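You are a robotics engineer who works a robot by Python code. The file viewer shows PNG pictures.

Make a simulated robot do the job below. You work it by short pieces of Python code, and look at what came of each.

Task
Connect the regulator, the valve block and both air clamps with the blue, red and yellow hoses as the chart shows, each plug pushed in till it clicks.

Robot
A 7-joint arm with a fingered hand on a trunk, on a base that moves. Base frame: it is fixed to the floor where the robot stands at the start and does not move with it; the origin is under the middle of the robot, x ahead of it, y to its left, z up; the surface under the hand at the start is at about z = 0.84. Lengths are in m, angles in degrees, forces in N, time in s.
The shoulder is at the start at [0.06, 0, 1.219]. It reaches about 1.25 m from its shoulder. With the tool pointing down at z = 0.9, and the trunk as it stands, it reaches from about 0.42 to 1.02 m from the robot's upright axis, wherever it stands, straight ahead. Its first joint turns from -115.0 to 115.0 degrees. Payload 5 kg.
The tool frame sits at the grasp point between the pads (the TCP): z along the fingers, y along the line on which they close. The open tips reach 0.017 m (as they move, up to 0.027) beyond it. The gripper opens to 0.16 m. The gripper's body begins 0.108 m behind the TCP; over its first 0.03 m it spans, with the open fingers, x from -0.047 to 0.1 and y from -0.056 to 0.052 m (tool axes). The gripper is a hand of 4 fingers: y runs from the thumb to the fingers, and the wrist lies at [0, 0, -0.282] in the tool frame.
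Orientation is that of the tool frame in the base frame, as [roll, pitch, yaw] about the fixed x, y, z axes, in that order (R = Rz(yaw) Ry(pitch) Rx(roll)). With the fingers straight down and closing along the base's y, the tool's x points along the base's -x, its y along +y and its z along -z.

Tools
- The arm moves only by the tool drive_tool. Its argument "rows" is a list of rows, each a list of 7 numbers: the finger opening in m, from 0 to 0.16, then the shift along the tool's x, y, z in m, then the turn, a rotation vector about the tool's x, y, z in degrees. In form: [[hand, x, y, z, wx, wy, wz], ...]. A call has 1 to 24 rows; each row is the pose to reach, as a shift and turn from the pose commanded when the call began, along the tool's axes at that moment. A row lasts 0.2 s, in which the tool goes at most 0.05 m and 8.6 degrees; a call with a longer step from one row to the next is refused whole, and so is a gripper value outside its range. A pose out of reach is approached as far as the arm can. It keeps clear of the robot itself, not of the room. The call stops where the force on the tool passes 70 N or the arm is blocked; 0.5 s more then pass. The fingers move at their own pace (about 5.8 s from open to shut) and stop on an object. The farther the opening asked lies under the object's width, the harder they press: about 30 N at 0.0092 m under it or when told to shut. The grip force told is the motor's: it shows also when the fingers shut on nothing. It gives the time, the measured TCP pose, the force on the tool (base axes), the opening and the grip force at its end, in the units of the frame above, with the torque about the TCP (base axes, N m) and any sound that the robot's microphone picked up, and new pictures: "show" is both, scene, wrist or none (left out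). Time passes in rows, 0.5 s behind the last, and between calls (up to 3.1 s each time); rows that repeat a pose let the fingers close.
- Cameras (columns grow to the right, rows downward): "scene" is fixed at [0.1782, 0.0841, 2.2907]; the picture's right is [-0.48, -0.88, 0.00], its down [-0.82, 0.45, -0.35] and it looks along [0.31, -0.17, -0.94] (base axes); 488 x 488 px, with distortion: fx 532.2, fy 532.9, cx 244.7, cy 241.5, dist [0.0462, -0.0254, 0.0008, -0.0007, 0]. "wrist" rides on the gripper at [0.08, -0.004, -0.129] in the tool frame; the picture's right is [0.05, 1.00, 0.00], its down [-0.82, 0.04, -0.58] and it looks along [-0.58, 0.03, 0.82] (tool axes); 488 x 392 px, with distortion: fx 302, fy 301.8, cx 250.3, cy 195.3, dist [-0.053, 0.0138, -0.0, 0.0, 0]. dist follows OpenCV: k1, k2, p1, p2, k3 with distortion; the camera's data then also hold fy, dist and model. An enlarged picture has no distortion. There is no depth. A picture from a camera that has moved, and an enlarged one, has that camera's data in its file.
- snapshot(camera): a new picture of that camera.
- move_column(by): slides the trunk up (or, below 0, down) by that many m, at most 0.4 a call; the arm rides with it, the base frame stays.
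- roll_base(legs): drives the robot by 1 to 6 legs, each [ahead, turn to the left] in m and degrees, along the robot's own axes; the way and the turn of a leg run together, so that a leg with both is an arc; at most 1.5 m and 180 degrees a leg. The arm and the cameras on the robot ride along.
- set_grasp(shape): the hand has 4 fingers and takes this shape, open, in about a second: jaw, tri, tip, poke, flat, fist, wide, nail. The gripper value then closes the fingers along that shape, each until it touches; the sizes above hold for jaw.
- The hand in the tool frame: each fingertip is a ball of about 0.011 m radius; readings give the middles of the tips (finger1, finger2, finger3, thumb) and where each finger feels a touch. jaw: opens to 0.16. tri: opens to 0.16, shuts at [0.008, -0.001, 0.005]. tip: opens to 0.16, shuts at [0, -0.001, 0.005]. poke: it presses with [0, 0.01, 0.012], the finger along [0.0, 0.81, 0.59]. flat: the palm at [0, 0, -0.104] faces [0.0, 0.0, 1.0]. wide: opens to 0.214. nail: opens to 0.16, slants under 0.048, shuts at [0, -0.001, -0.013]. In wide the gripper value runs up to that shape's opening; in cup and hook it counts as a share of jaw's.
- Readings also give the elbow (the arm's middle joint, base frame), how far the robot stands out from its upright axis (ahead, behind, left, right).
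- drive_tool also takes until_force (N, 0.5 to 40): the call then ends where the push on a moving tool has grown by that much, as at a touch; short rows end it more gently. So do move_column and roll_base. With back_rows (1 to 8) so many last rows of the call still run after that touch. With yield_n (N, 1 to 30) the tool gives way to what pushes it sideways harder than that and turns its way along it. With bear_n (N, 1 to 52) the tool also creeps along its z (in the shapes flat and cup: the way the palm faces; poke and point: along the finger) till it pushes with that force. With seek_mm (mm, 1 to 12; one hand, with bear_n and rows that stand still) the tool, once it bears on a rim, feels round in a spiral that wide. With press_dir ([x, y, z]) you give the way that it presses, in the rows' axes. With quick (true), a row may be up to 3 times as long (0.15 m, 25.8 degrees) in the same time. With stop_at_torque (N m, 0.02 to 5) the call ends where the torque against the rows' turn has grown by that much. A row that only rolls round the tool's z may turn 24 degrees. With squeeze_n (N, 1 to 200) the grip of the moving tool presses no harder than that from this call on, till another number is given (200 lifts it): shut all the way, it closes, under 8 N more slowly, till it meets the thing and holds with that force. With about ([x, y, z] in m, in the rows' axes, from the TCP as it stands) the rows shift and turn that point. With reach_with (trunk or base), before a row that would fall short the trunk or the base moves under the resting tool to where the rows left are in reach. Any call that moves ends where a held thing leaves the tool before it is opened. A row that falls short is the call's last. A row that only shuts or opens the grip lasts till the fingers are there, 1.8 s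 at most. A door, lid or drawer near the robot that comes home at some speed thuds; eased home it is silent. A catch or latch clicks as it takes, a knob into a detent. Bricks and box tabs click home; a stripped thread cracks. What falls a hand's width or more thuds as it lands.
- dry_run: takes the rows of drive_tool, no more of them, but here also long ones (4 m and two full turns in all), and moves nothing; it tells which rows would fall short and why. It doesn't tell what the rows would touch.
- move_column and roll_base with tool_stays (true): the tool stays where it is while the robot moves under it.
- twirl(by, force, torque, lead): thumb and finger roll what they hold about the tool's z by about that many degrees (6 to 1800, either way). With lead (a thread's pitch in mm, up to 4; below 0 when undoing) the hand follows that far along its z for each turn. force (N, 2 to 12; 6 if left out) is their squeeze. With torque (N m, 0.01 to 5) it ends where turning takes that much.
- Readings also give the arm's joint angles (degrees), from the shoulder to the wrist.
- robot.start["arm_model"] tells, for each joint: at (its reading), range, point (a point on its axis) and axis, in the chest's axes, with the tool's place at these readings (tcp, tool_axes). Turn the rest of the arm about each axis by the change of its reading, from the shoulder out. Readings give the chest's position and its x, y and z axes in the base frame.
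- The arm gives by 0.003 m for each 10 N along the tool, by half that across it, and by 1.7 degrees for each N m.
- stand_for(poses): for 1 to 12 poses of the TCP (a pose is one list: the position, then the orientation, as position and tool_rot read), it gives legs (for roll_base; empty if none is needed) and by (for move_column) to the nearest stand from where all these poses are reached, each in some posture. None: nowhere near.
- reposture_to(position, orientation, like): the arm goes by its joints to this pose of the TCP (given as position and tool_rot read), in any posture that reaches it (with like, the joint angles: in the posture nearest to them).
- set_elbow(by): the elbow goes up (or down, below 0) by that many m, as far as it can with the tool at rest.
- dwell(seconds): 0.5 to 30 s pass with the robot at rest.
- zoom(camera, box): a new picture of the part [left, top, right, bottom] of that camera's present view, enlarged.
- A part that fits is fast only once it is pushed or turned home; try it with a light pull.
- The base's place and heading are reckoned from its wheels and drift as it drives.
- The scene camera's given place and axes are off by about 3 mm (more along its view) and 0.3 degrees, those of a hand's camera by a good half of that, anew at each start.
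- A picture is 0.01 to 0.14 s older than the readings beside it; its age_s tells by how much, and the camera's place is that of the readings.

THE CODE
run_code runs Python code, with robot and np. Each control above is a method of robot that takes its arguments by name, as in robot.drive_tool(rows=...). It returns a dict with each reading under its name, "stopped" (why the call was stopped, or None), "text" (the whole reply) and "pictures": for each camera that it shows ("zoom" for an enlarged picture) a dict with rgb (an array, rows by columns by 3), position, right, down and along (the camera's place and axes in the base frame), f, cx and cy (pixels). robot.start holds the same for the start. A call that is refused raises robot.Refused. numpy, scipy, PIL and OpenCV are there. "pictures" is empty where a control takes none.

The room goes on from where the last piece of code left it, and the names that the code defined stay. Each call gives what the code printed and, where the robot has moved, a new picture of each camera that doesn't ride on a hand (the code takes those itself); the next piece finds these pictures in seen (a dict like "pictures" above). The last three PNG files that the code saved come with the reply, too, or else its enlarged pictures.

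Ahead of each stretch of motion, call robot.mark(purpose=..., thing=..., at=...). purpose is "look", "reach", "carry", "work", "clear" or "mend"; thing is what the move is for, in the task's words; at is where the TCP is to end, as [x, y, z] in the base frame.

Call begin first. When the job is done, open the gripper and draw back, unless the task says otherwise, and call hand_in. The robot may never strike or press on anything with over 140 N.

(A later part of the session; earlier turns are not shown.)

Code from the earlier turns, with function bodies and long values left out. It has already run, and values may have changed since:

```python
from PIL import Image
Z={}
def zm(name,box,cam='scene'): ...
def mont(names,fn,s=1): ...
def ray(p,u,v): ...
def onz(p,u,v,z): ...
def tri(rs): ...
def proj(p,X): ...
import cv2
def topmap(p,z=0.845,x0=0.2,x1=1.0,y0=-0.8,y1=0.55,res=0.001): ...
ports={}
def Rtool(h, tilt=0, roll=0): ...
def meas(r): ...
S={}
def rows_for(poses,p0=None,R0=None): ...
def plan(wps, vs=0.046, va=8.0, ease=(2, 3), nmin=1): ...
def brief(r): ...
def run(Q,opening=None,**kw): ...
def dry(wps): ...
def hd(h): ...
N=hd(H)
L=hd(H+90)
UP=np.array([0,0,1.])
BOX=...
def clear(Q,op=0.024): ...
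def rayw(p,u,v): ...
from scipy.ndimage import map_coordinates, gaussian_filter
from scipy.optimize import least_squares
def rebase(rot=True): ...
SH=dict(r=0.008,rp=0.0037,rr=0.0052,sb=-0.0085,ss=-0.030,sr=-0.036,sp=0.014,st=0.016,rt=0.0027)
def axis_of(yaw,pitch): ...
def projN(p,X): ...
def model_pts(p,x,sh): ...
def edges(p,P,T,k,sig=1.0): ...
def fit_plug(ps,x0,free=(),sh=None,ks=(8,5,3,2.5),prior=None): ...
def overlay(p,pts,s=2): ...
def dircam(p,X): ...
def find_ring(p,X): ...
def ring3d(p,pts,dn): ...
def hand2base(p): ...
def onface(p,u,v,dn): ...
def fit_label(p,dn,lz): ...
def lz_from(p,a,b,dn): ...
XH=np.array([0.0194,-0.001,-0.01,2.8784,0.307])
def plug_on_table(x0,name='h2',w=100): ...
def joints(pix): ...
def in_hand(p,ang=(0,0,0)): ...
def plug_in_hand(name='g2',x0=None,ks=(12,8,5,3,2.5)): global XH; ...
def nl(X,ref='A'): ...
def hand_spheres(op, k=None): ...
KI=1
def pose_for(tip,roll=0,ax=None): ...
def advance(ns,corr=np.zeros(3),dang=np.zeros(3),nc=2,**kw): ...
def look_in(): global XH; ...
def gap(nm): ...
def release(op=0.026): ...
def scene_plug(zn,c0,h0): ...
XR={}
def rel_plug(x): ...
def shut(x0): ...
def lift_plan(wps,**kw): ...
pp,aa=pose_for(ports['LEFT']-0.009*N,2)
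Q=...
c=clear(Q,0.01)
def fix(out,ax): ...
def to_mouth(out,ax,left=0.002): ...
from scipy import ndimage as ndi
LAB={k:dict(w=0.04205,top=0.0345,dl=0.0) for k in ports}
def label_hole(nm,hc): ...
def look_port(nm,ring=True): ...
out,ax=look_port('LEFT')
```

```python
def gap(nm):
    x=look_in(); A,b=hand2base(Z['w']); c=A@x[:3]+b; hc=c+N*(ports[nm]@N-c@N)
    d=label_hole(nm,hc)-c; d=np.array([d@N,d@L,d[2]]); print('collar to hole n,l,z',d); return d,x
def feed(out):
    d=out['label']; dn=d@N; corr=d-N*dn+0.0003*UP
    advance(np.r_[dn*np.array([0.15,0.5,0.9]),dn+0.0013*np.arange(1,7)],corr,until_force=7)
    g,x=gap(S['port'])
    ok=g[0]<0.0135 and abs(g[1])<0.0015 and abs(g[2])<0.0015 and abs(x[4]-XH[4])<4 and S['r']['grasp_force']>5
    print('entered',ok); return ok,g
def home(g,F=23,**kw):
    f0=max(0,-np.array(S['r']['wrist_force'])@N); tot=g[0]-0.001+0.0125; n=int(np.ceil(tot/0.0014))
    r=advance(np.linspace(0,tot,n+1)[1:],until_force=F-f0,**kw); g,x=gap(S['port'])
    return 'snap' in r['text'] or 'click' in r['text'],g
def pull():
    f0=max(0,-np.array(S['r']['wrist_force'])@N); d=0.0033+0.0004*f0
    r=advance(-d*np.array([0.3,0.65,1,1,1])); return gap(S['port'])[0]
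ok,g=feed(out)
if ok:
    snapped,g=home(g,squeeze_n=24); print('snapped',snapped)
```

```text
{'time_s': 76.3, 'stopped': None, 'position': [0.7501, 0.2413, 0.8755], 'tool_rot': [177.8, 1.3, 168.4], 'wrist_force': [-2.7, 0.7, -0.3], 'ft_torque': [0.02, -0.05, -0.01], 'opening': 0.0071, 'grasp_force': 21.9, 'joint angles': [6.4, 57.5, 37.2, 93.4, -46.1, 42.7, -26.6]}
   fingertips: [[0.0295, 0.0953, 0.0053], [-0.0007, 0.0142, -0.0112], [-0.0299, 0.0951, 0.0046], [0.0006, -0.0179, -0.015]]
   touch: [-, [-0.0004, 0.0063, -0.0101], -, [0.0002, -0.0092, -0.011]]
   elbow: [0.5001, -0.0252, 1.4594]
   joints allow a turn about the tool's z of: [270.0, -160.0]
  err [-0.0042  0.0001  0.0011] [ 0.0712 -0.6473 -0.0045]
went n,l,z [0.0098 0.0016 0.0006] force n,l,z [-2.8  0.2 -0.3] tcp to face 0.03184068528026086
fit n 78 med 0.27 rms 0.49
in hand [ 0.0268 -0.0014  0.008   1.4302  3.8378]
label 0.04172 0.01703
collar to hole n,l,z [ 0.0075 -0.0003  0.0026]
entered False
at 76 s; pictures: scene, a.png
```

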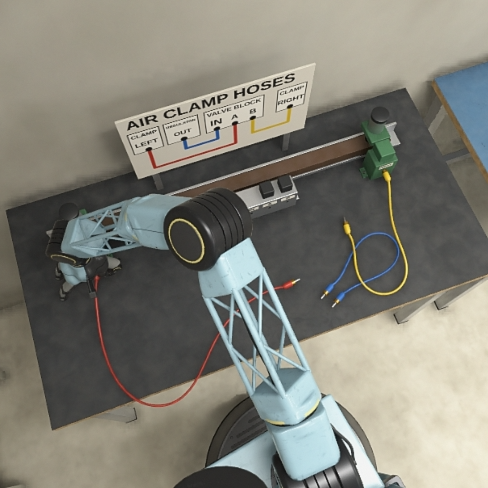

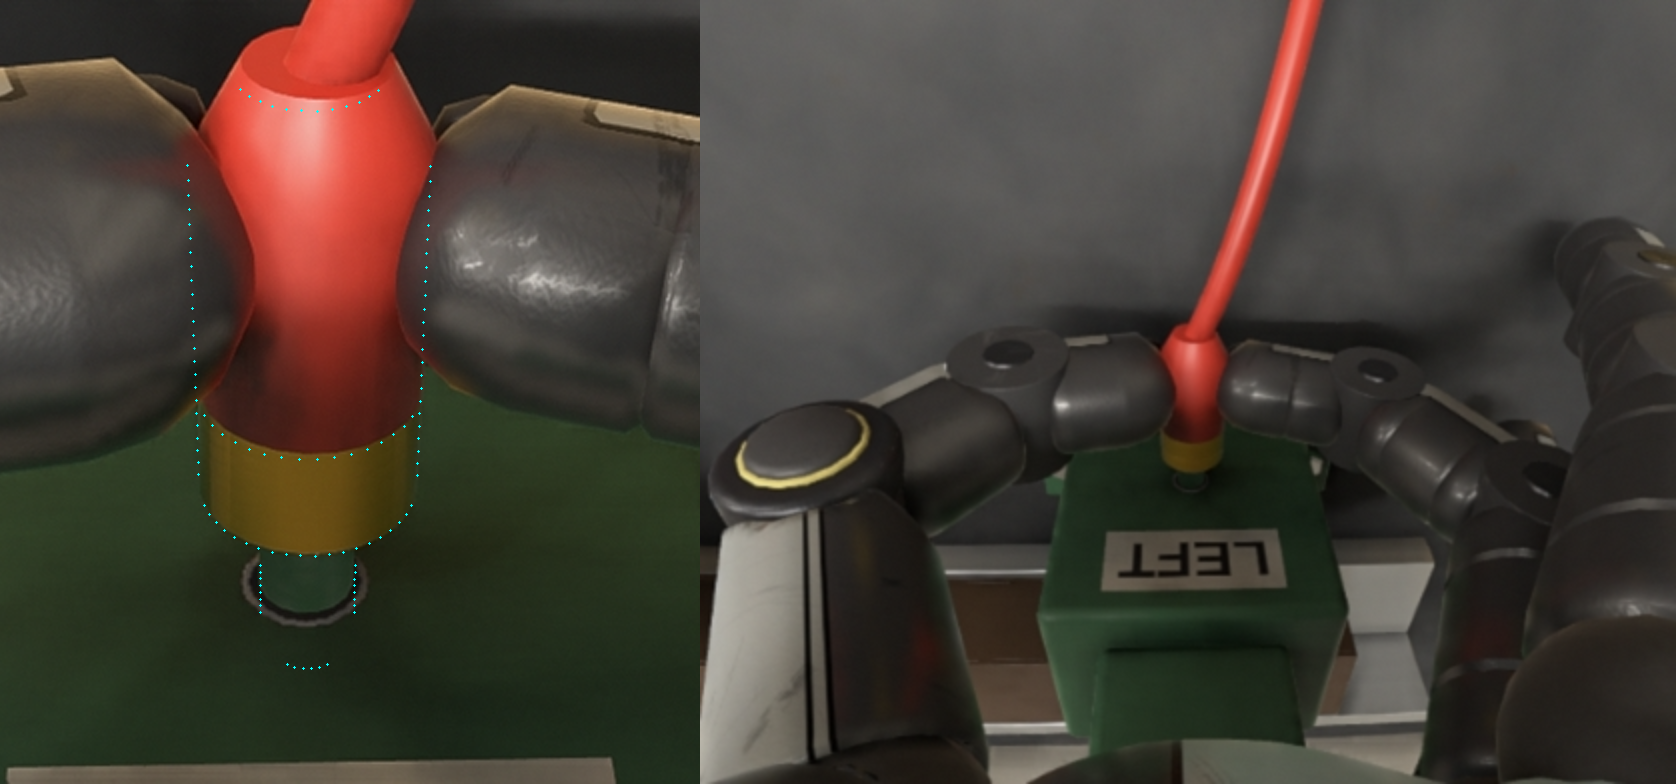

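```python
def look_in():
    p=in_hand(zm('g2',[182,158,318,268],'wrist')); x,_=fit_plug([p],XH,ks=(14,8,5,3,2.5),prior=lambda x:np.repeat([(x[2]-XH[2])/0.002,(x[4]-XH[4])/6],6)); print('in hand',x)
    Z['w']=robot.snapshot(camera='wrist')['pictures']['wrist']
    Image.fromarray(np.hstack([overlay(p,model_pts(p,XH,SH)[0])[:,150:850],cv2.resize(Z['w']['rgb'],None,fx=2,fy=2)])).save('a.png')
    return x
g,x=gap('LEFT')
snapped,g=home(np.array([0.010,0,0]),squeeze_n=24); print('snapped',snapped)
```

```text
fit n 93 med 0.26 rms 0.61
in hand [ 0.026  -0.0015  0.0087  1.4219  2.886 ]
label 0.04172 0.01708
collar to hole n,l,z [ 0.0083 -0.0003  0.0019]
{'time_s': 79.7, 'stopped': None, 'position': [0.7653, 0.2397, 0.878], 'tool_rot': [177.8, 1.5, 168.7], 'wrist_force': [-21.8, 1.3, 5.4], 'ft_torque': [-0.08, -0.2, 0.0], 'opening': 0.0079, 'grasp_force': 24.1, 'joint angles': [7.0, 58.9, 38.4, 90.8, -46.7, 44.7, -27.8]}
   fingertips: [[0.0295, 0.0953, 0.0053], [-0.0003, 0.0123, -0.0119], [-0.0299, 0.0951, 0.0046], [0.0006, -0.0179, -0.015]]
   touch: [-, [-0.0003, 0.0053, -0.0089], -, [0.0015, -0.0089, -0.0091]]
   elbow: [0.5053, -0.0284, 1.4485]
   joints allow a turn about the tool's z of: [270.0, -150.0]
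   heard: snap
  err [-0.0102  0.002   0.0036] [ 0.0332 -0.8431  0.2959]
went n,l,z [0.0153 0.0009 0.0025] force n,l,z [-21.7  -2.3   5.4] tcp to face 0.016583466884248332
fit n 50 med 0.28 rms 0.62
in hand [ 0.0245 -0.0027  0.0105 -1.3691 -5.384 ]
label 0.04169 0.01699
collar to hole n,l,z [-0.0047  0.0006 -0.0025]
snapped True
at 80 s; pictures: scene, a.png
```

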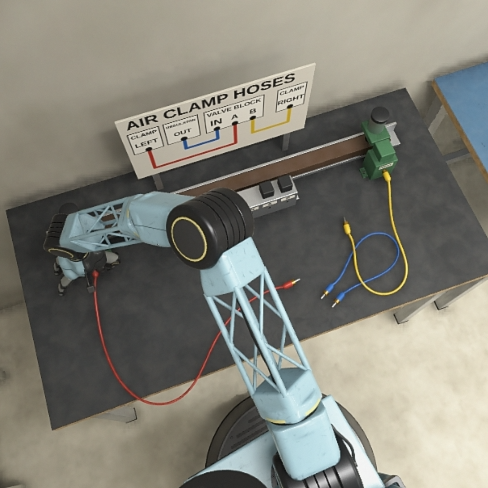

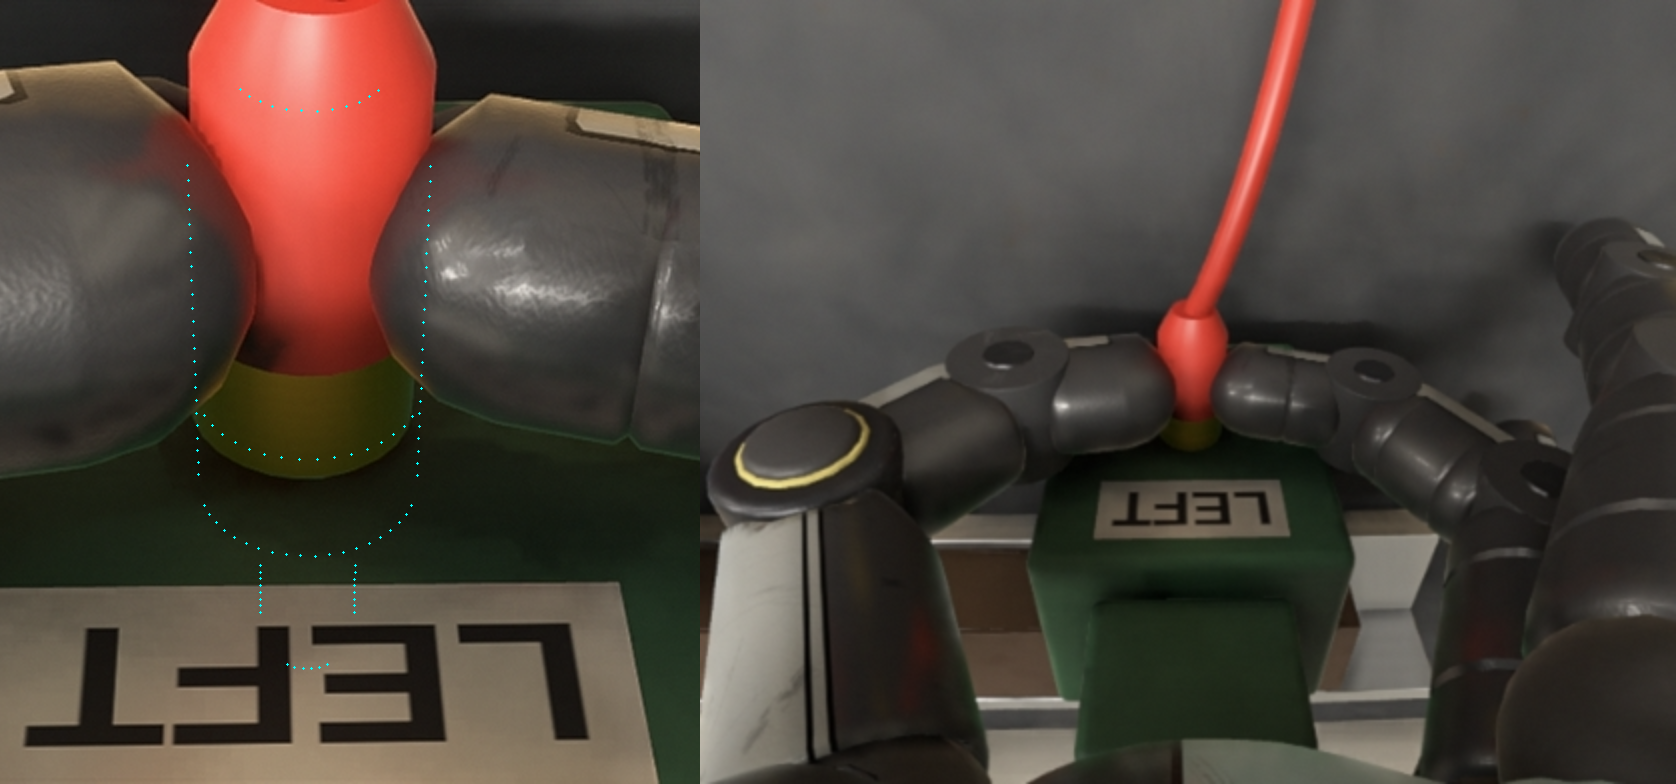

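```python
XH=np.array([0.019,-0.002,0.0085,1.5,-1.0]); g0,x=gap('LEFT'); XH=x
r=advance(-0.008*np.array([0.3,0.65,0.9,1,1,1])); g,x=gap('LEFT')
zm('all',[0,40,488,450]); Image.fromarray(topmap(Z['all'])).save('c.png')
```

```text
fit n 70 med 0.14 rms 0.47
in hand [ 0.0187 -0.0022  0.0083  0.8668 -0.6221]
label 0.04169 0.01705
collar to hole n,l,z [ 0.0009 -0.0002 -0.0002]
{'time_s': 81.0, 'stopped': None, 'position': [0.7648, 0.2397, 0.878], 'tool_rot': [177.8, 1.6, 168.7], 'wrist_force': [-3.1, 1.0, 3.6], 'ft_torque': [-0.03, -0.08, 0.05], 'opening': 0.0075, 'grasp_force': 24.1, 'joint angles': [7.0, 58.6, 38.3, 91.2, -46.8, 44.4, -27.6]}
   mean force: [-3.27, 0.57, 4.87]
   fingertips: [[0.0295, 0.0953, 0.0053], [-0.0003, 0.0123, -0.0119], [-0.0299, 0.0951, 0.0046], [0.0006, -0.0179, -0.015]]
   touch: [-, [-0.0015, 0.0047, -0.0089], -, [0.0025, -0.0091, -0.0085]]
   elbow: [0.5058, -0.0279, 1.4495]
   joints allow a turn about the tool's z of: [270.0, -160.0]
  err [-0.0028  0.0007  0.0036] [ 0.0133 -0.9412  0.296 ]
went n,l,z [-0.0005 -0.0001  0.    ] force n,l,z [-3.3  0.   4.9] tcp to face 0.017076752965051765
fit n 72 med 0.23 rms 0.69
in hand [ 0.0192 -0.0021  0.0081  0.8471 -0.3719]
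label 0.04201 0.01704
collar to hole n,l,z [ 0.0009 -0.0001  0.    ]
at 81 s; pictures: scene, a.png, c.png
```

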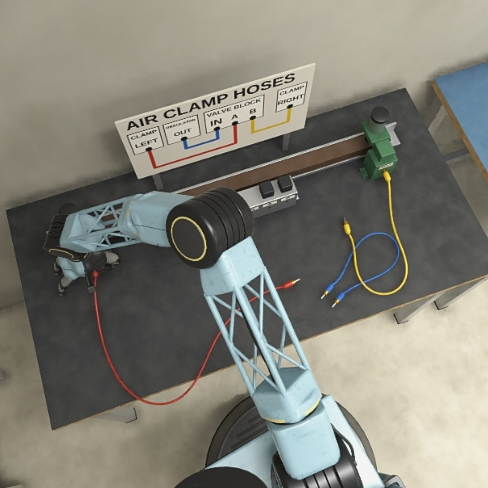

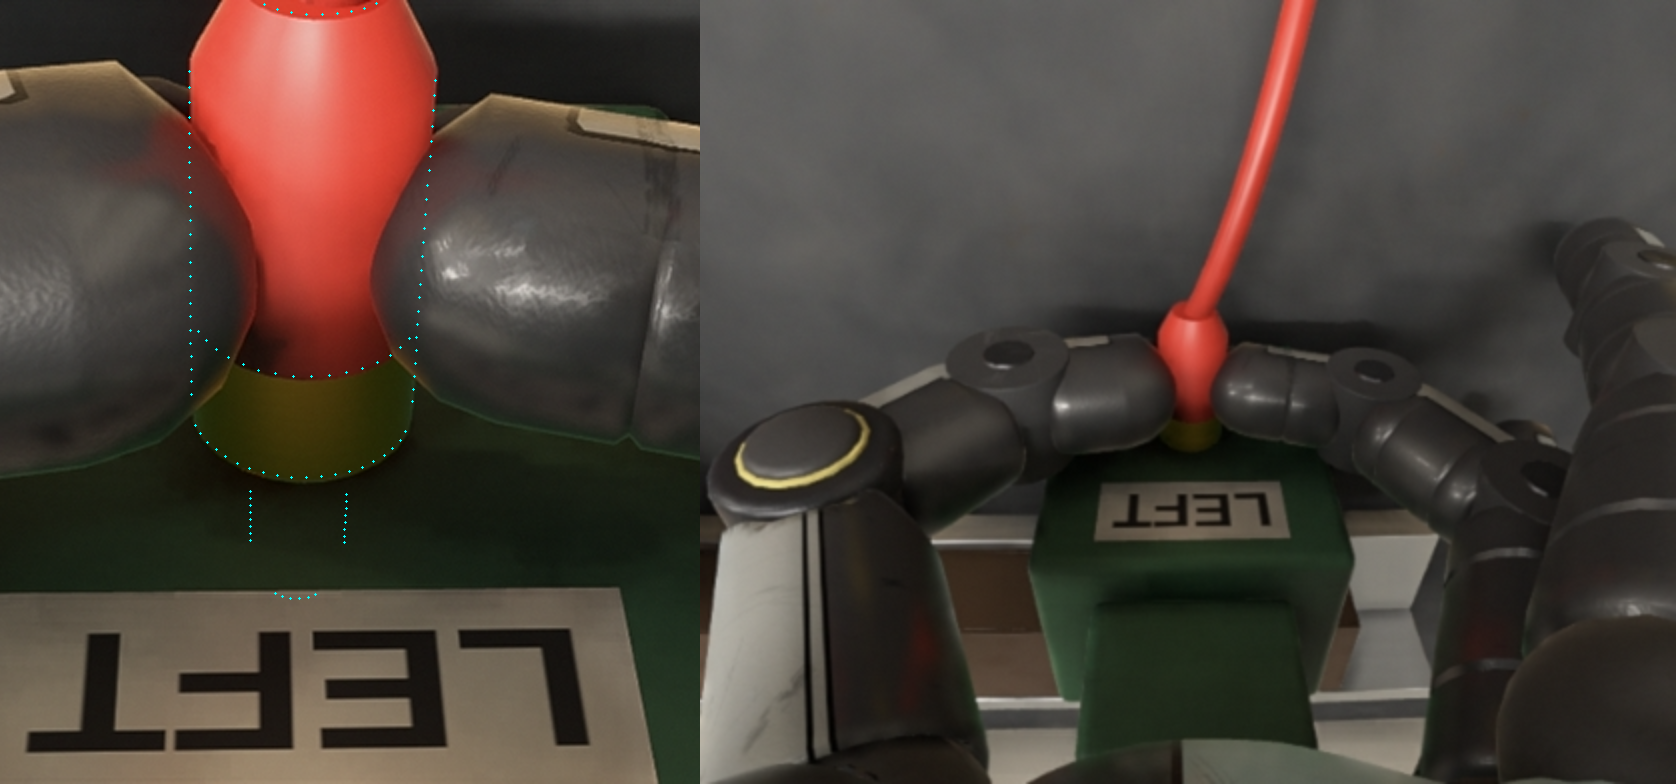

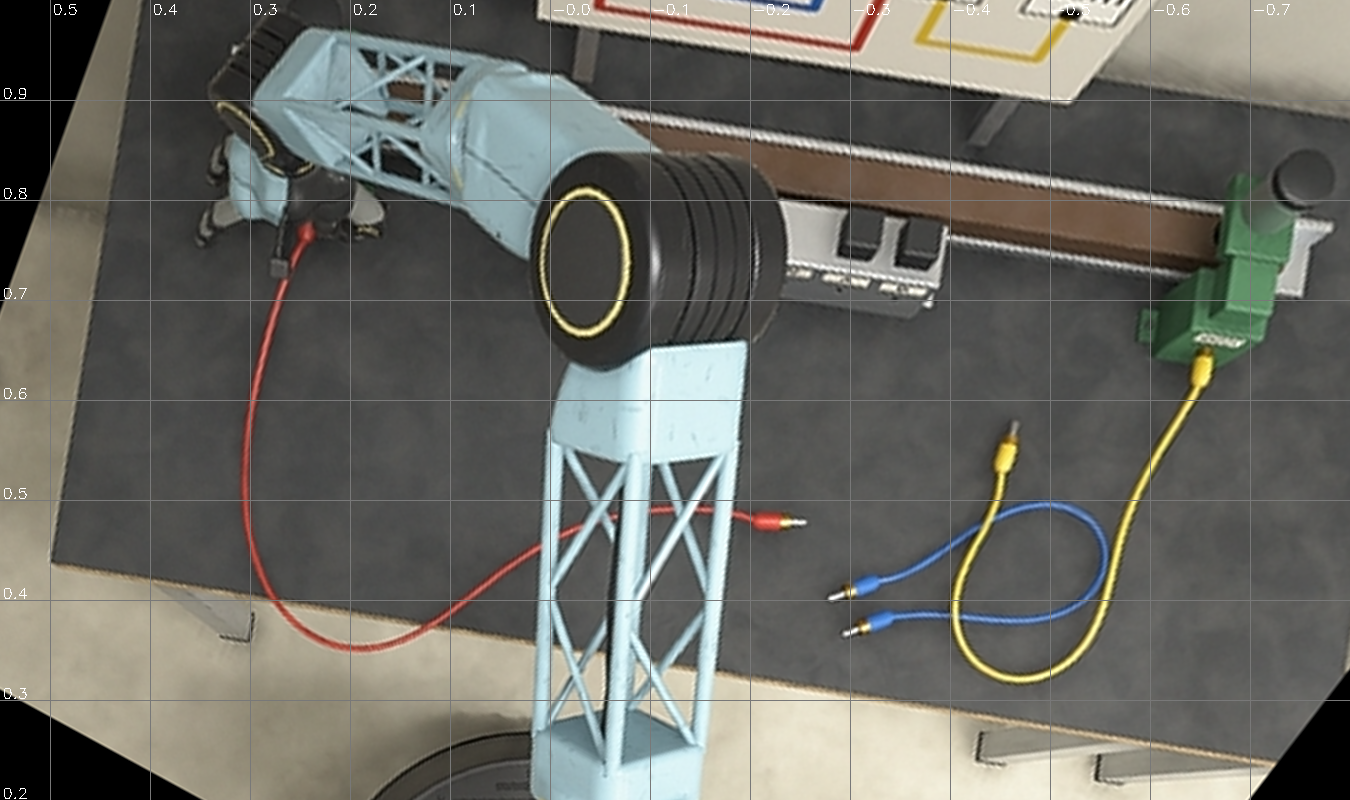

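```python
r=advance(-0.0045*np.array([0.4,0.8,1,1,1]),corr=UP*0.001); g,x=gap('LEFT')
zm('wf',[368,90,488,260],'wrist'); zm('wt',[0,140,220,330],'wrist'); mont(['wf','wt'],'b.png',1.5)
zm('r2',[262,258,318,314]); XR['Rnear']=scene_plug('r2',XR['Rnear'][:3],XR['Rnear'][3]); print(XR['Rnear'])
for nm,(u,v) in dict(IN=((113,310),(199,301)),A=((224,272),(309,263)),B=((335,236),(419,226))).items():
    dn=ports[nm]@N; hc=ports[nm]; lz,w,h=fit_label(Z['valve'],dn,[hc@L-0.0212,hc@L+0.0212,hc[2]+0.0175,hc[2]+0.0347]); lz,w,h=fit_label(Z['valve'],dn,lz); print(nm,w,h,(lz[0]+lz[1])/2-hc@L,lz[3]-hc[2])
for nm,zn in(('OUT','reg'),('LEFT','cl')):
    hc=ports['OUT'] if nm=='OUT' else onz(Z['cl'],264.5,416.5,0.886); dn=hc@N; lz,w,h=fit_label(Z[zn],dn,[hc@L-0.0212,hc@L+0.0212,hc[2]+0.0175,hc[2]+0.0347]); lz,w,h=fit_label(Z[zn],dn,lz); print(nm,w,h,(lz[0]+lz[1])/2-hc@L,lz[3]-hc[2])
```

```text
{'time_s': 82.1, 'stopped': None, 'position': [0.7631, 0.2393, 0.8771], 'tool_rot': [177.8, 1.5, 168.7], 'wrist_force': [6.6, 0.9, 2.1], 'ft_torque': [0.02, 0.04, 0.12], 'opening': 0.0074, 'grasp_force': 24.2, 'joint angles': [7.0, 58.5, 38.3, 91.4, -46.7, 44.3, -27.5]}
   mean force: [6.62, 0.39, 1.46]
   fingertips: [[0.0295, 0.0953, 0.0053], [-0.0003, 0.0123, -0.0119], [-0.0299, 0.0951, 0.0046], [0.0006, -0.0179, -0.015]]
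   touch: [-, [-0.0006, 0.0048, -0.0081], -, [0.0016, -0.0093, -0.0076]]
   elbow: [0.5006, -0.026, 1.4499]
   joints allow a turn about the tool's z of: [270.0, -160.0]
  err [-0.0001 -0.0004  0.0017] [ 0.0332 -0.8431  0.2959]
went n,l,z [-0.0016 -0.0007 -0.0009] force n,l,z [6.5 1.5 1.5] tcp to face 0.018688595254887
fit n 73 med 0.18 rms 0.52
in hand [ 0.0198 -0.0021  0.008   0.8518 -0.2068]
label 0.04199 0.01705
collar to hole n,l,z [ 0.001  -0.0002  0.    ]
fit n 106 med 0.23 rms 0.53
[  0.4766  -0.2375   0.8487 -91.9133   0.0003]
IN 0.042011073644998495 0.017196218368203064 0.00032294496407324347 0.035204904237592816
A 0.04199004710328197 0.0174977913648402 0.000475809014446521 0.035538886085533905
B 0.041966101028033886 0.017185470632779642 0.0007738909067664113 0.03587384969330065
OUT 0.04208918581196808 0.017199735795758953 0.000246323562168832 0.034925232156325814
LEFT 0.04197818725674396 0.016935996629892314 0.00012600865130624195 0.035042729934459116
at 82 s; pictures: scene, a.png, b.png
```

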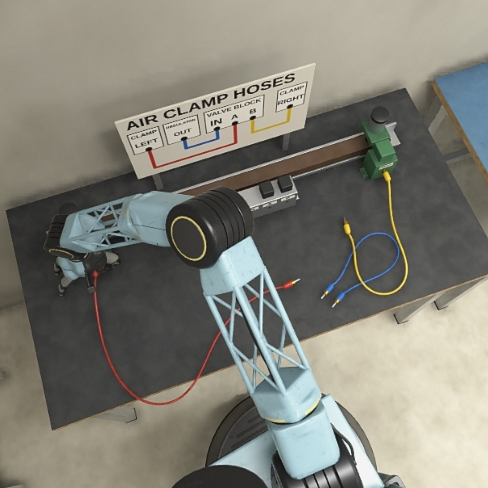

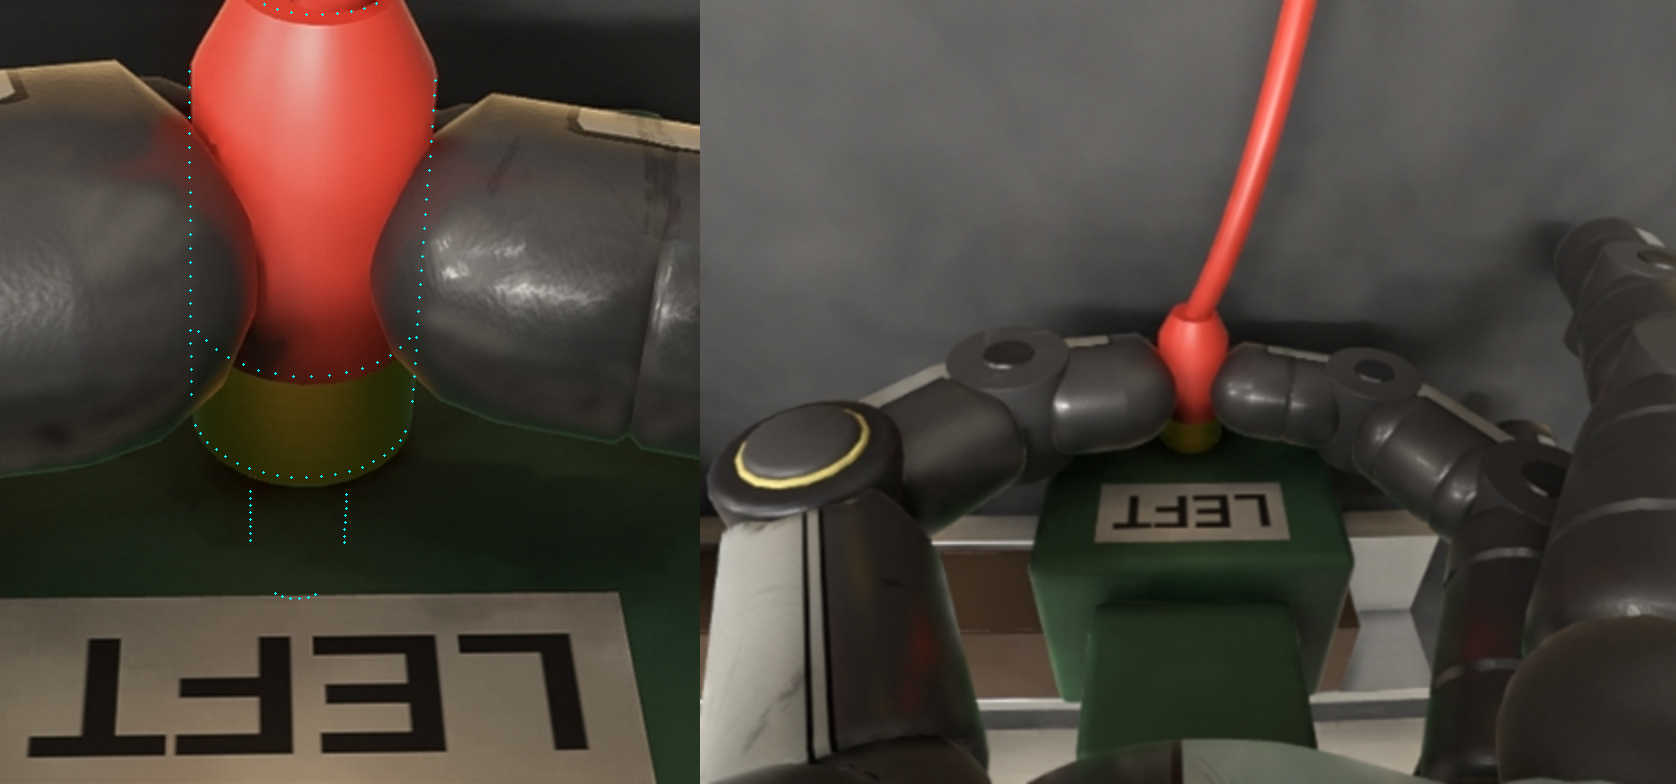

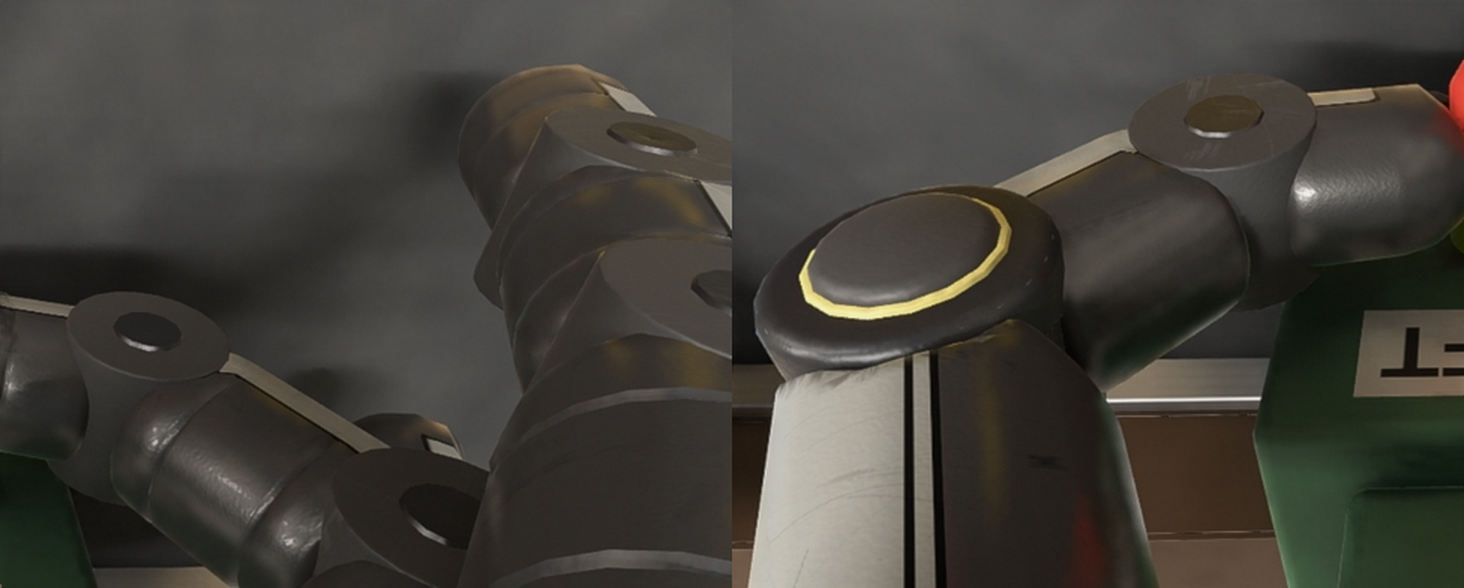

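```python
for zn,u,v,xx in [('wf',652,136,.0415),('wf',728,290,.0425),('wf',148,330,.0115),('wf',443,514,.0125),('wt',1224-732,115,.0135),('wt',905-732,252,.0165)]:
    q=in_hand(Z[zn]); o,d=ray(q,u/1.5,v/1.5); P=o+d*(-xx-o[0])/d[0]; print(P*[-1,1,-1])
# gauge of the regulator
for q in [(712-488,200),(700-488,166),(722-488,231),(648-488,210),(772-488,185)]:
    print(q,[nl(onface(Z['reg'],*q,ports['OUT']@N+sb),'OUT') for sb in(0.008,0.012)])
def hand_spheres(op,k=None):
    s=[]
    def chain(pts,r,n=6):
        pts=np.array(pts,float)
        for a,b in zip(pts[:-1],pts[1:]):
            for t in np.linspace(0,1,n): s.append(np.r_[a+(b-a)*t,r])
    if k is None: k=KI if op<0.02 else 0
    for x in(-0.03,0.03):
        A=np.array([(x,0.03,-0.105),(x,0.082,-0.066),(x,0.112,-0.038),(x,0.124,-0.014)]); B=np.array([(x,0.03,-0.105),(x,0.073,-0.056),(x,0.093,-0.022),(x,0.095,0.0045)])
        chain(A+(B-A)*k,0.012)
    chain([(0,0.03,-0.105),(0,0.060+op/6,-0.059),(0,0.034+op*.42,-0.023),(0,0.008+op*.57,-0.012)],0.0115)
    chain([(0,-0.035,-0.11),(0,-0.064-op/6,-0.059),(0,-0.038-op*.4,-0.0215)],0.0145); chain([(0,-0.038-op*.4,-0.0215),(0,-0.014-op/2,-0.014)],0.0125)
    for x in(-0.041,0.041): chain([(x,-0.05,-0.112),(x,0.046,-0.112)],0.006,14)
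    chain([(0.085,-0.015,-0.125),(0.085,0.01,-0.125)],0.018)
    return np.array(s)
def clear2(p,ang,op=0.01,plugs_in=()):
    hs=hand_spheres(op); P=p+hs[:,:3]@Rtool(*ang).T; res=[]
    for j,b in enumerate(BOX):
        D=P-ports[b[0]]; n=D@N; l=D@L
        d=np.sqrt(np.maximum(0,np.maximum(b[1]-n,n-b[2]))**2+np.maximum(0,np.maximum(b[3]-l,l-b[4]))**2+np.maximum(0,P[:,2]-b[5])**2)-hs[:,3]
        d[np.abs(hs[:,0])<0.001]+=0.004
        i=d.argmin(); res.append((round(float(d[i])*1000,1),b[0]+str(j),hs[i,:3].round(3).tolist()))
    d=P[:,2]-hs[:,3]-0.8405; i=d.argmin(); res.append((round(float(d[i])*1000,1),'table',hs[i,:3].round(3).tolist()))
    for nm in plugs_in:
        D=P-ports[nm]; d=np.hypot(D@L,D[:,2])-np.where(D@N>-0.042,0.008,-1)-hs[:,3]; d[D@N>0.012]=9; i=d.argmin(); res.append((round(float(d[i])*1000,1),'plug'+nm,hs[i,:3].round(3).tolist()))
    return sorted(res)[:3]
XS=XH.copy()
for nm,s_,yaw,tl,rolls,pl in [('A',.021,0,7,(42,46,50),()),('B',.022,-3,0,(42,46,50),('A',)),('B',.022,-5,0,(46,),('A',)),('B',.022,-3,5,(46,),('A',)),('IN',.021,0,0,(-5,-8,-11),('A',)),('OUT',.021,0,0,(0,),()),('OUT',.021,0,5,(0,),())]:
    for ro in rolls:
        XH=np.r_[np.array([0,-0.002,0.0103])+s_*axis_of(yaw,-tl),yaw,-tl]; p,a=pose_for(ports[nm]+0.016*N,ro); print(nm,yaw,tl,np.round(a,1),clear2(p,a,0.01,pl)); print('      open',clear2(p,a,0.024,pl))
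XH=XS
```

```text
[ 0.0415  0.0821 -0.0279]
[ 0.0425  0.0647 -0.0626]
[ 0.0115  0.0357 -0.0234]
[ 0.0125  0.0571 -0.0563]
[ 0.0135 -0.0398 -0.0262]
[ 0.0165 -0.063  -0.0594]
(224, 200) [array([ 0.008 , -0.0012,  0.971 ]), array([ 0.012 , -0.0012,  0.9618])]
(212, 166) [array([ 0.008 , -0.001 ,  1.0048]), array([ 0.012 , -0.001 ,  0.9958])]
(234, 231) [array([ 0.008 , -0.0011,  0.9391]), array([ 0.012 , -0.0011,  0.9297])]
(160, 210) [array([0.008 , 0.0229, 0.9804]), array([0.012 , 0.0231, 0.9713])]
(284, 185) [array([ 0.008 , -0.0248,  0.9673]), array([ 0.012 , -0.025 ,  0.9581])]
A 0 7 [-9.4  7.  42. ] [(2.5, 'A11', [-0.041, -0.006, -0.112]), (3.7, 'A10', [-0.03, 0.095, 0.004]), (12.5, 'table', [0.0, -0.042, -0.022])]
      open [(2.5, 'A11', [-0.041, -0.006, -0.112]), (8.7, 'table', [0.0, -0.048, -0.022]), (12.8, 'A10', [-0.041, -0.035, -0.112])]
A 0 7 [-9.4  7.  46. ] [(2.5, 'A11', [-0.041, 0.002, -0.112]), (9.1, 'A10', [-0.03, 0.095, 0.004]), (9.9, 'table', [0.0, -0.042, -0.022])]
      open [(2.5, 'A11', [-0.041, 0.002, -0.112]), (5.9, 'table', [0.0, -0.048, -0.022]), (10.7, 'A10', [-0.041, -0.035, -0.112])]
A 0 7 [-9.4  7.  50. ] [(2.7, 'A11', [-0.041, 0.009, -0.112]), (7.5, 'table', [0.0, -0.042, -0.022]), (8.7, 'A10', [-0.041, -0.028, -0.112])]
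      open [(2.7, 'A11', [-0.041, 0.009, -0.112]), (3.2, 'table', [0.0, -0.048, -0.022]), (8.7, 'A10', [-0.041, -0.028, -0.112])]
B -3 0 [-5.4  2.7 42. ] [(0.4, 'A11', [-0.03, 0.089, -0.029]), (2.0, 'A10', [-0.03, 0.095, 0.004]), (12.5, 'table', [0.0, -0.042, -0.022])]
      open [(8.8, 'table', [0.0, -0.048, -0.022]), (11.0, 'A11', [-0.03, 0.051, -0.089]), (12.8, 'A10', [0.0, -0.039, -0.018])]
B -3 0 [-5.1  3.1 46. ] [(0.5, 'A11', [-0.03, 0.093, -0.017]), (7.6, 'A10', [-0.03, 0.095, 0.004]), (10.0, 'table', [0.0, -0.042, -0.022])]
      open [(6.0, 'table', [0.0, -0.048, -0.022]), (10.2, 'A11', [-0.03, 0.051, -0.089]), (12.3, 'A10', [0.0, -0.048, -0.022])]
B -3 0 [-4.7  3.6 50. ] [(0.6, 'A11', [-0.03, 0.094, -0.006]), (7.5, 'table', [0.0, -0.042, -0.022]), (10.9, 'A10', [0.0, -0.042, -0.022])]
      open [(3.3, 'table', [0.0, -0.048, -0.022]), (10.5, 'A11', [-0.03, 0.051, -0.089]), (11.6, 'A10', [0.0, -0.048, -0.022])]
B -5 0 [-2.2  5.2 46. ] [(3.9, 'A11', [-0.03, 0.093, -0.017]), (8.5, 'A10', [-0.03, 0.095, 0.004]), (10.0, 'table', [0.0, -0.042, -0.022])]
      open [(5.9, 'table', [0.0, -0.048, -0.022]), (10.8, 'A10', [0.0, -0.048, -0.022]), (11.6, 'A11', [-0.03, 0.051, -0.089])]
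B -3 5 [-5.1  8.1 46. ] [(-0.1, 'A11', [-0.03, 0.095, -0.001]), (9.5, 'A10', [-0.03, 0.095, 0.004]), (9.9, 'table', [0.0, -0.042, -0.022])]
      open [(5.9, 'table', [0.0, -0.048, -0.022]), (13.2, 'A10', [0.0, -0.048, -0.022]), (15.4, 'A11', [-0.03, 0.051, -0.089])]
IN 0 0 [-9.4  0.  -5. ] [(-0.6, 'plugA', [0.0, -0.042, -0.022]), (10.3, 'table', [-0.03, 0.095, 0.004]), (11.6, 'A10', [0.0, -0.056, -0.044])]
      open [(-3.9, 'plugA', [0.0, -0.048, -0.022]), (11.6, 'A10', [0.0, -0.056, -0.036]), (25.0, 'A11', [-0.041, -0.05, -0.112])]
IN 0 0 [-9.4  0.  -8. ] [(1.4, 'plugA', [0.0, -0.042, -0.022]), (5.3, 'table', [-0.03, 0.095, 0.004]), (11.6, 'A10', [0.0, -0.051, -0.036])]
      open [(-1.6, 'plugA', [0.0, -0.048, -0.022]), (11.6, 'A10', [0.0, -0.052, -0.029]), (19.6, 'table', [-0.03, 0.124, -0.014])]
IN 0 0 [ -9.4   0.  -11. ] [(0.5, 'table', [-0.03, 0.095, 0.004]), (3.4, 'plugA', [0.0, -0.042, -0.022]), (11.6, 'A10', [0.0, -0.047, -0.029])]
      open [(0.9, 'plugA', [0.0, -0.048, -0.022]), (11.6, 'A10', [0.0, -0.048, -0.022]), (13.1, 'table', [-0.03, 0.124, -0.014])]
OUT 0 0 [-9.4  0.   0. ] [(-2.1, 'OUT9', [-0.03, 0.03, -0.105]), (12.1, 'OUT8', [0.0, -0.042, -0.022]), (18.7, 'table', [-0.03, 0.095, 0.004])]
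      open [(-2.1, 'OUT9', [-0.03, 0.03, -0.105]), (13.5, 'OUT8', [0.0, -0.026, -0.014]), (35.7, 'table', [0.0, 0.022, -0.012])]
OUT 0 5 [-9.4  5.   0. ] [(4.3, 'OUT9', [-0.03, 0.03, -0.105]), (13.0, 'OUT8', [0.0, -0.042, -0.022]), (16.1, 'table', [0.03, 0.095, 0.004])]
      open [(4.3, 'OUT9', [-0.03, 0.03, -0.105]), (13.8, 'OUT8', [0.0, -0.026, -0.014]), (34.6, 'table', [0.03, 0.124, -0.014])]
at 82 s; pictures: none, as the robot has not moved
```

```python
BOX[9]=('OUT',0.012,0.045,-0.025,0.025,0.985)
GP=np.array([0,-0.0018,-0.0103])
def pick_pose(x,s,tilt,roll,dyaw=0):
    ang=(x[3]+dyaw,tilt,roll); g=x[:3]-s*hd(x[3]); return g-Rtool(*ang)@GP,ang
pk,ak=pick_pose(XR['Rnear'],0.0235,9,3.5)
wps=[(S['p']-0.014*N+UP*0.04,(-14,2,2)),([0.58,0.03,0.95],(-55,6,3)),(pk+UP*0.028,ak)]
print(dry(wps+[(pk,ak),([0.58,-0.27,0.92],(-30,9,25)),([0.64,-0.265,0.88],(-9.4,9,45))]))
c=clear(plan(wps),0.026); print(c)
if c[0][0]>0.003:
    robot.mark(purpose='clear',thing='red hose plug in clamp LEFT',at=list(wps[0][0]))
    release(); S['R']=meas(S['r'])[1]
    robot.mark(purpose='reach',thing='red hose, second plug',at=pk.tolist())
    run(plan(wps))
    xf,o1=plug_on_table(XR['Rnear']); print(rel_plug(xf))
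    Image.fromarray(np.hstack([o1,cv2.resize(Z['w']['rgb'],None,fx=2,fy=2)])).save('a.png')
```

```text
every row is in reach
fingertips at the last pose, as now bent (base frame): [[0.62, -0.188, 0.94], [0.635, -0.265, 0.897], [0.677, -0.205, 0.948], [0.631, -0.288, 0.878]]
((0.0082, 'LEFT', [0.0, 0.032, -0.016]), 0, 16)
{'time_s': 84.2, 'stopped': None, 'position': [0.7631, 0.2395, 0.877], 'tool_rot': [177.8, 1.5, 168.7], 'wrist_force': [-0.1, 0.9, -0.4], 'ft_torque': [0.0, 0.02, 0.0], 'opening': 0.0278, 'grasp_force': 0.0, 'joint angles': [7.0, 58.6, 38.3, 91.3, -46.7, 44.3, -27.6]}
   mean force: [0.23, -0.24, 0.99]
   fingertips: [[0.0297, 0.1237, -0.014], [0.0006, 0.024, -0.0122], [-0.0304, 0.1255, -0.015], [-0.0002, -0.0255, -0.0145]]
   elbow: [0.5066, -0.0264, 1.4503]
   joints allow a turn about the tool's z of: [270.0, -160.0]
{'time_s': 88.0, 'stopped': None, 'position': [0.4732, -0.2151, 0.8718], 'tool_rot': [177.1, 9.1, 87.5], 'wrist_force': [-0.5, 0.4, -0.1], 'ft_torque': [-0.06, -0.01, -0.01], 'opening': 0.0279, 'grasp_force': 0.0, 'joint angles': [15.9, 36.1, -8.0, 136.0, -49.5, 3.6, 29.6]}
   fingertips: [[0.0298, 0.1244, -0.0144], [0.0006, 0.024, -0.0122], [-0.0304, 0.1255, -0.015], [-0.0002, -0.0255, -0.0145]]
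   elbow: [0.3755, -0.0961, 1.5982]
   joints allow a turn about the tool's z of: [270.0, -230.0]
  err [-0.0066  0.0006  0.0051] [-0.0893  0.64   -0.1338]
fit n 120 med 0.49 rms 3.13
fit n 118 med 0.24 rms 0.32
plug [  0.4756  -0.2381   0.8476 -92.2619  -0.0121]
[  0.4829  -0.2395   0.8451 -92.2619  -0.0121]
at 88 s; pictures: scene, a.png
```

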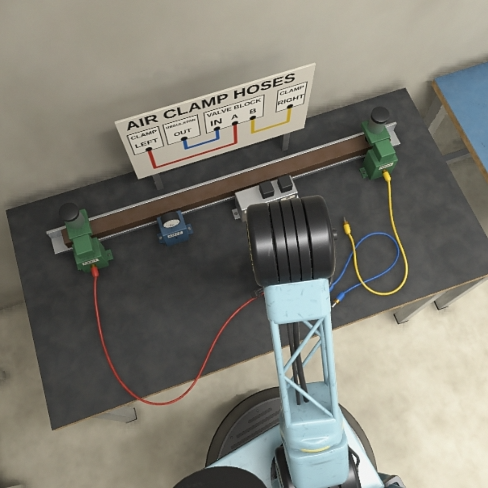

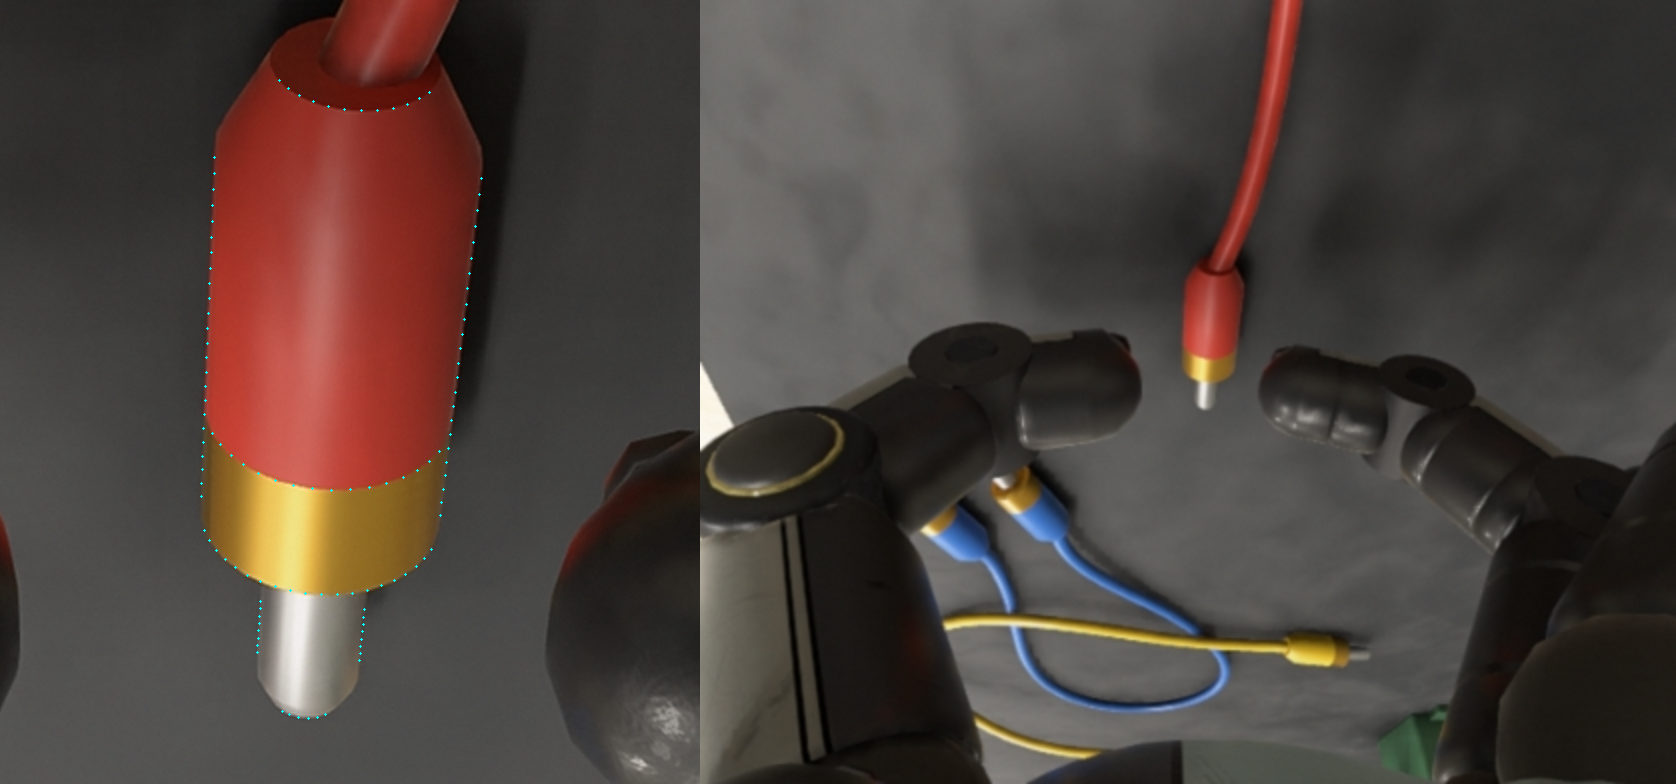

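```python
def rebase_cam():
    A,b=hand2base(Z['w']); S['p']=b.copy(); S['R']=meas(S['r'])[1]
def descend(xf,s,tilt,roll,dyaw=0,extra=0.0):
    rebase_cam(); pk,ak=pick_pose(xf,s,tilt,roll,dyaw); p0=S['p'].copy(); H0=p0[2]-pk[2]
    hs=np.r_[np.linspace(H0,0.008,max(2,int(np.ceil((H0-0.008)/0.005)))+1)[1:],0.005,0.003,0.0018,0.0008,-0.0002,-0.0012-extra]
    Q=np.array([np.r_[(p0+(pk-p0)*min(1,(i+1)/2))[:2],pk[2]+z,ak] for i,z in enumerate(hs)])
    run(Q,until_force=3)
    if S['r']['stopped']: S['R']=meas(S['r'])[1]
    x0=np.r_[np.array([0,-0.0018,0.0103])+s*axis_of(-dyaw,-tilt),-dyaw,-tilt]
    o=plug_in_hand(x0=x0,ks=(18,12,8,5,3,2.5)); Z['w']=robot.snapshot(camera='wrist')['pictures']['wrist']
    Image.fromarray(np.hstack([o,cv2.resize(Z['w']['rgb'],None,fx=2,fy=2)])).save('a.png')
descend(xf,0.0235,9,3.2)
```

```text
STOPPED
{'time_s': 90.4, 'stopped': "stopped in row 10: the force on the tool changed by as much as was asked; the commanded pose now lies on the row's line, as far along as the tool got", 'position': [0.4814, -0.2162, 0.8396], 'tool_rot': [176.4, 8.7, 87.3], 'wrist_force': [0.3, 0.1, 2.1], 'ft_torque': [0.02, 0.05, -0.01], 'opening': 0.0279, 'grasp_force': 0.1, 'joint angles': [11.6, 41.0, -12.6, 134.5, -48.6, -1.4, 30.3]}
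   fingertips: [[0.0298, 0.1244, -0.0144], [0.0006, 0.024, -0.0122], [-0.0304, 0.1255, -0.015], [0.0, -0.0254, -0.0143]]
   touch: [-, -, -, [0.0065, -0.0276, -0.0031]]
   elbow: [0.4136, -0.0807, 1.57]
   joints allow a turn about the tool's z of: [280.0, -250.0]
   stopped in row 10: the force on the tool changed by as much as was asked; the commanded pose now lies on the row's line, as far along as the tool got
  err [0. 0. 0.] [ 0.2685 -0.3691  0.1238]
fit n 117 med 0.02 rms 0.5
in hand [ 0.0234 -0.0032  0.0058 -0.0435 -8.9136] tip [ 0.0402 -0.0032  0.0032] grip [ 0.0037 -0.0032  0.0089]
at 90 s; pictures: scene, a.png
```

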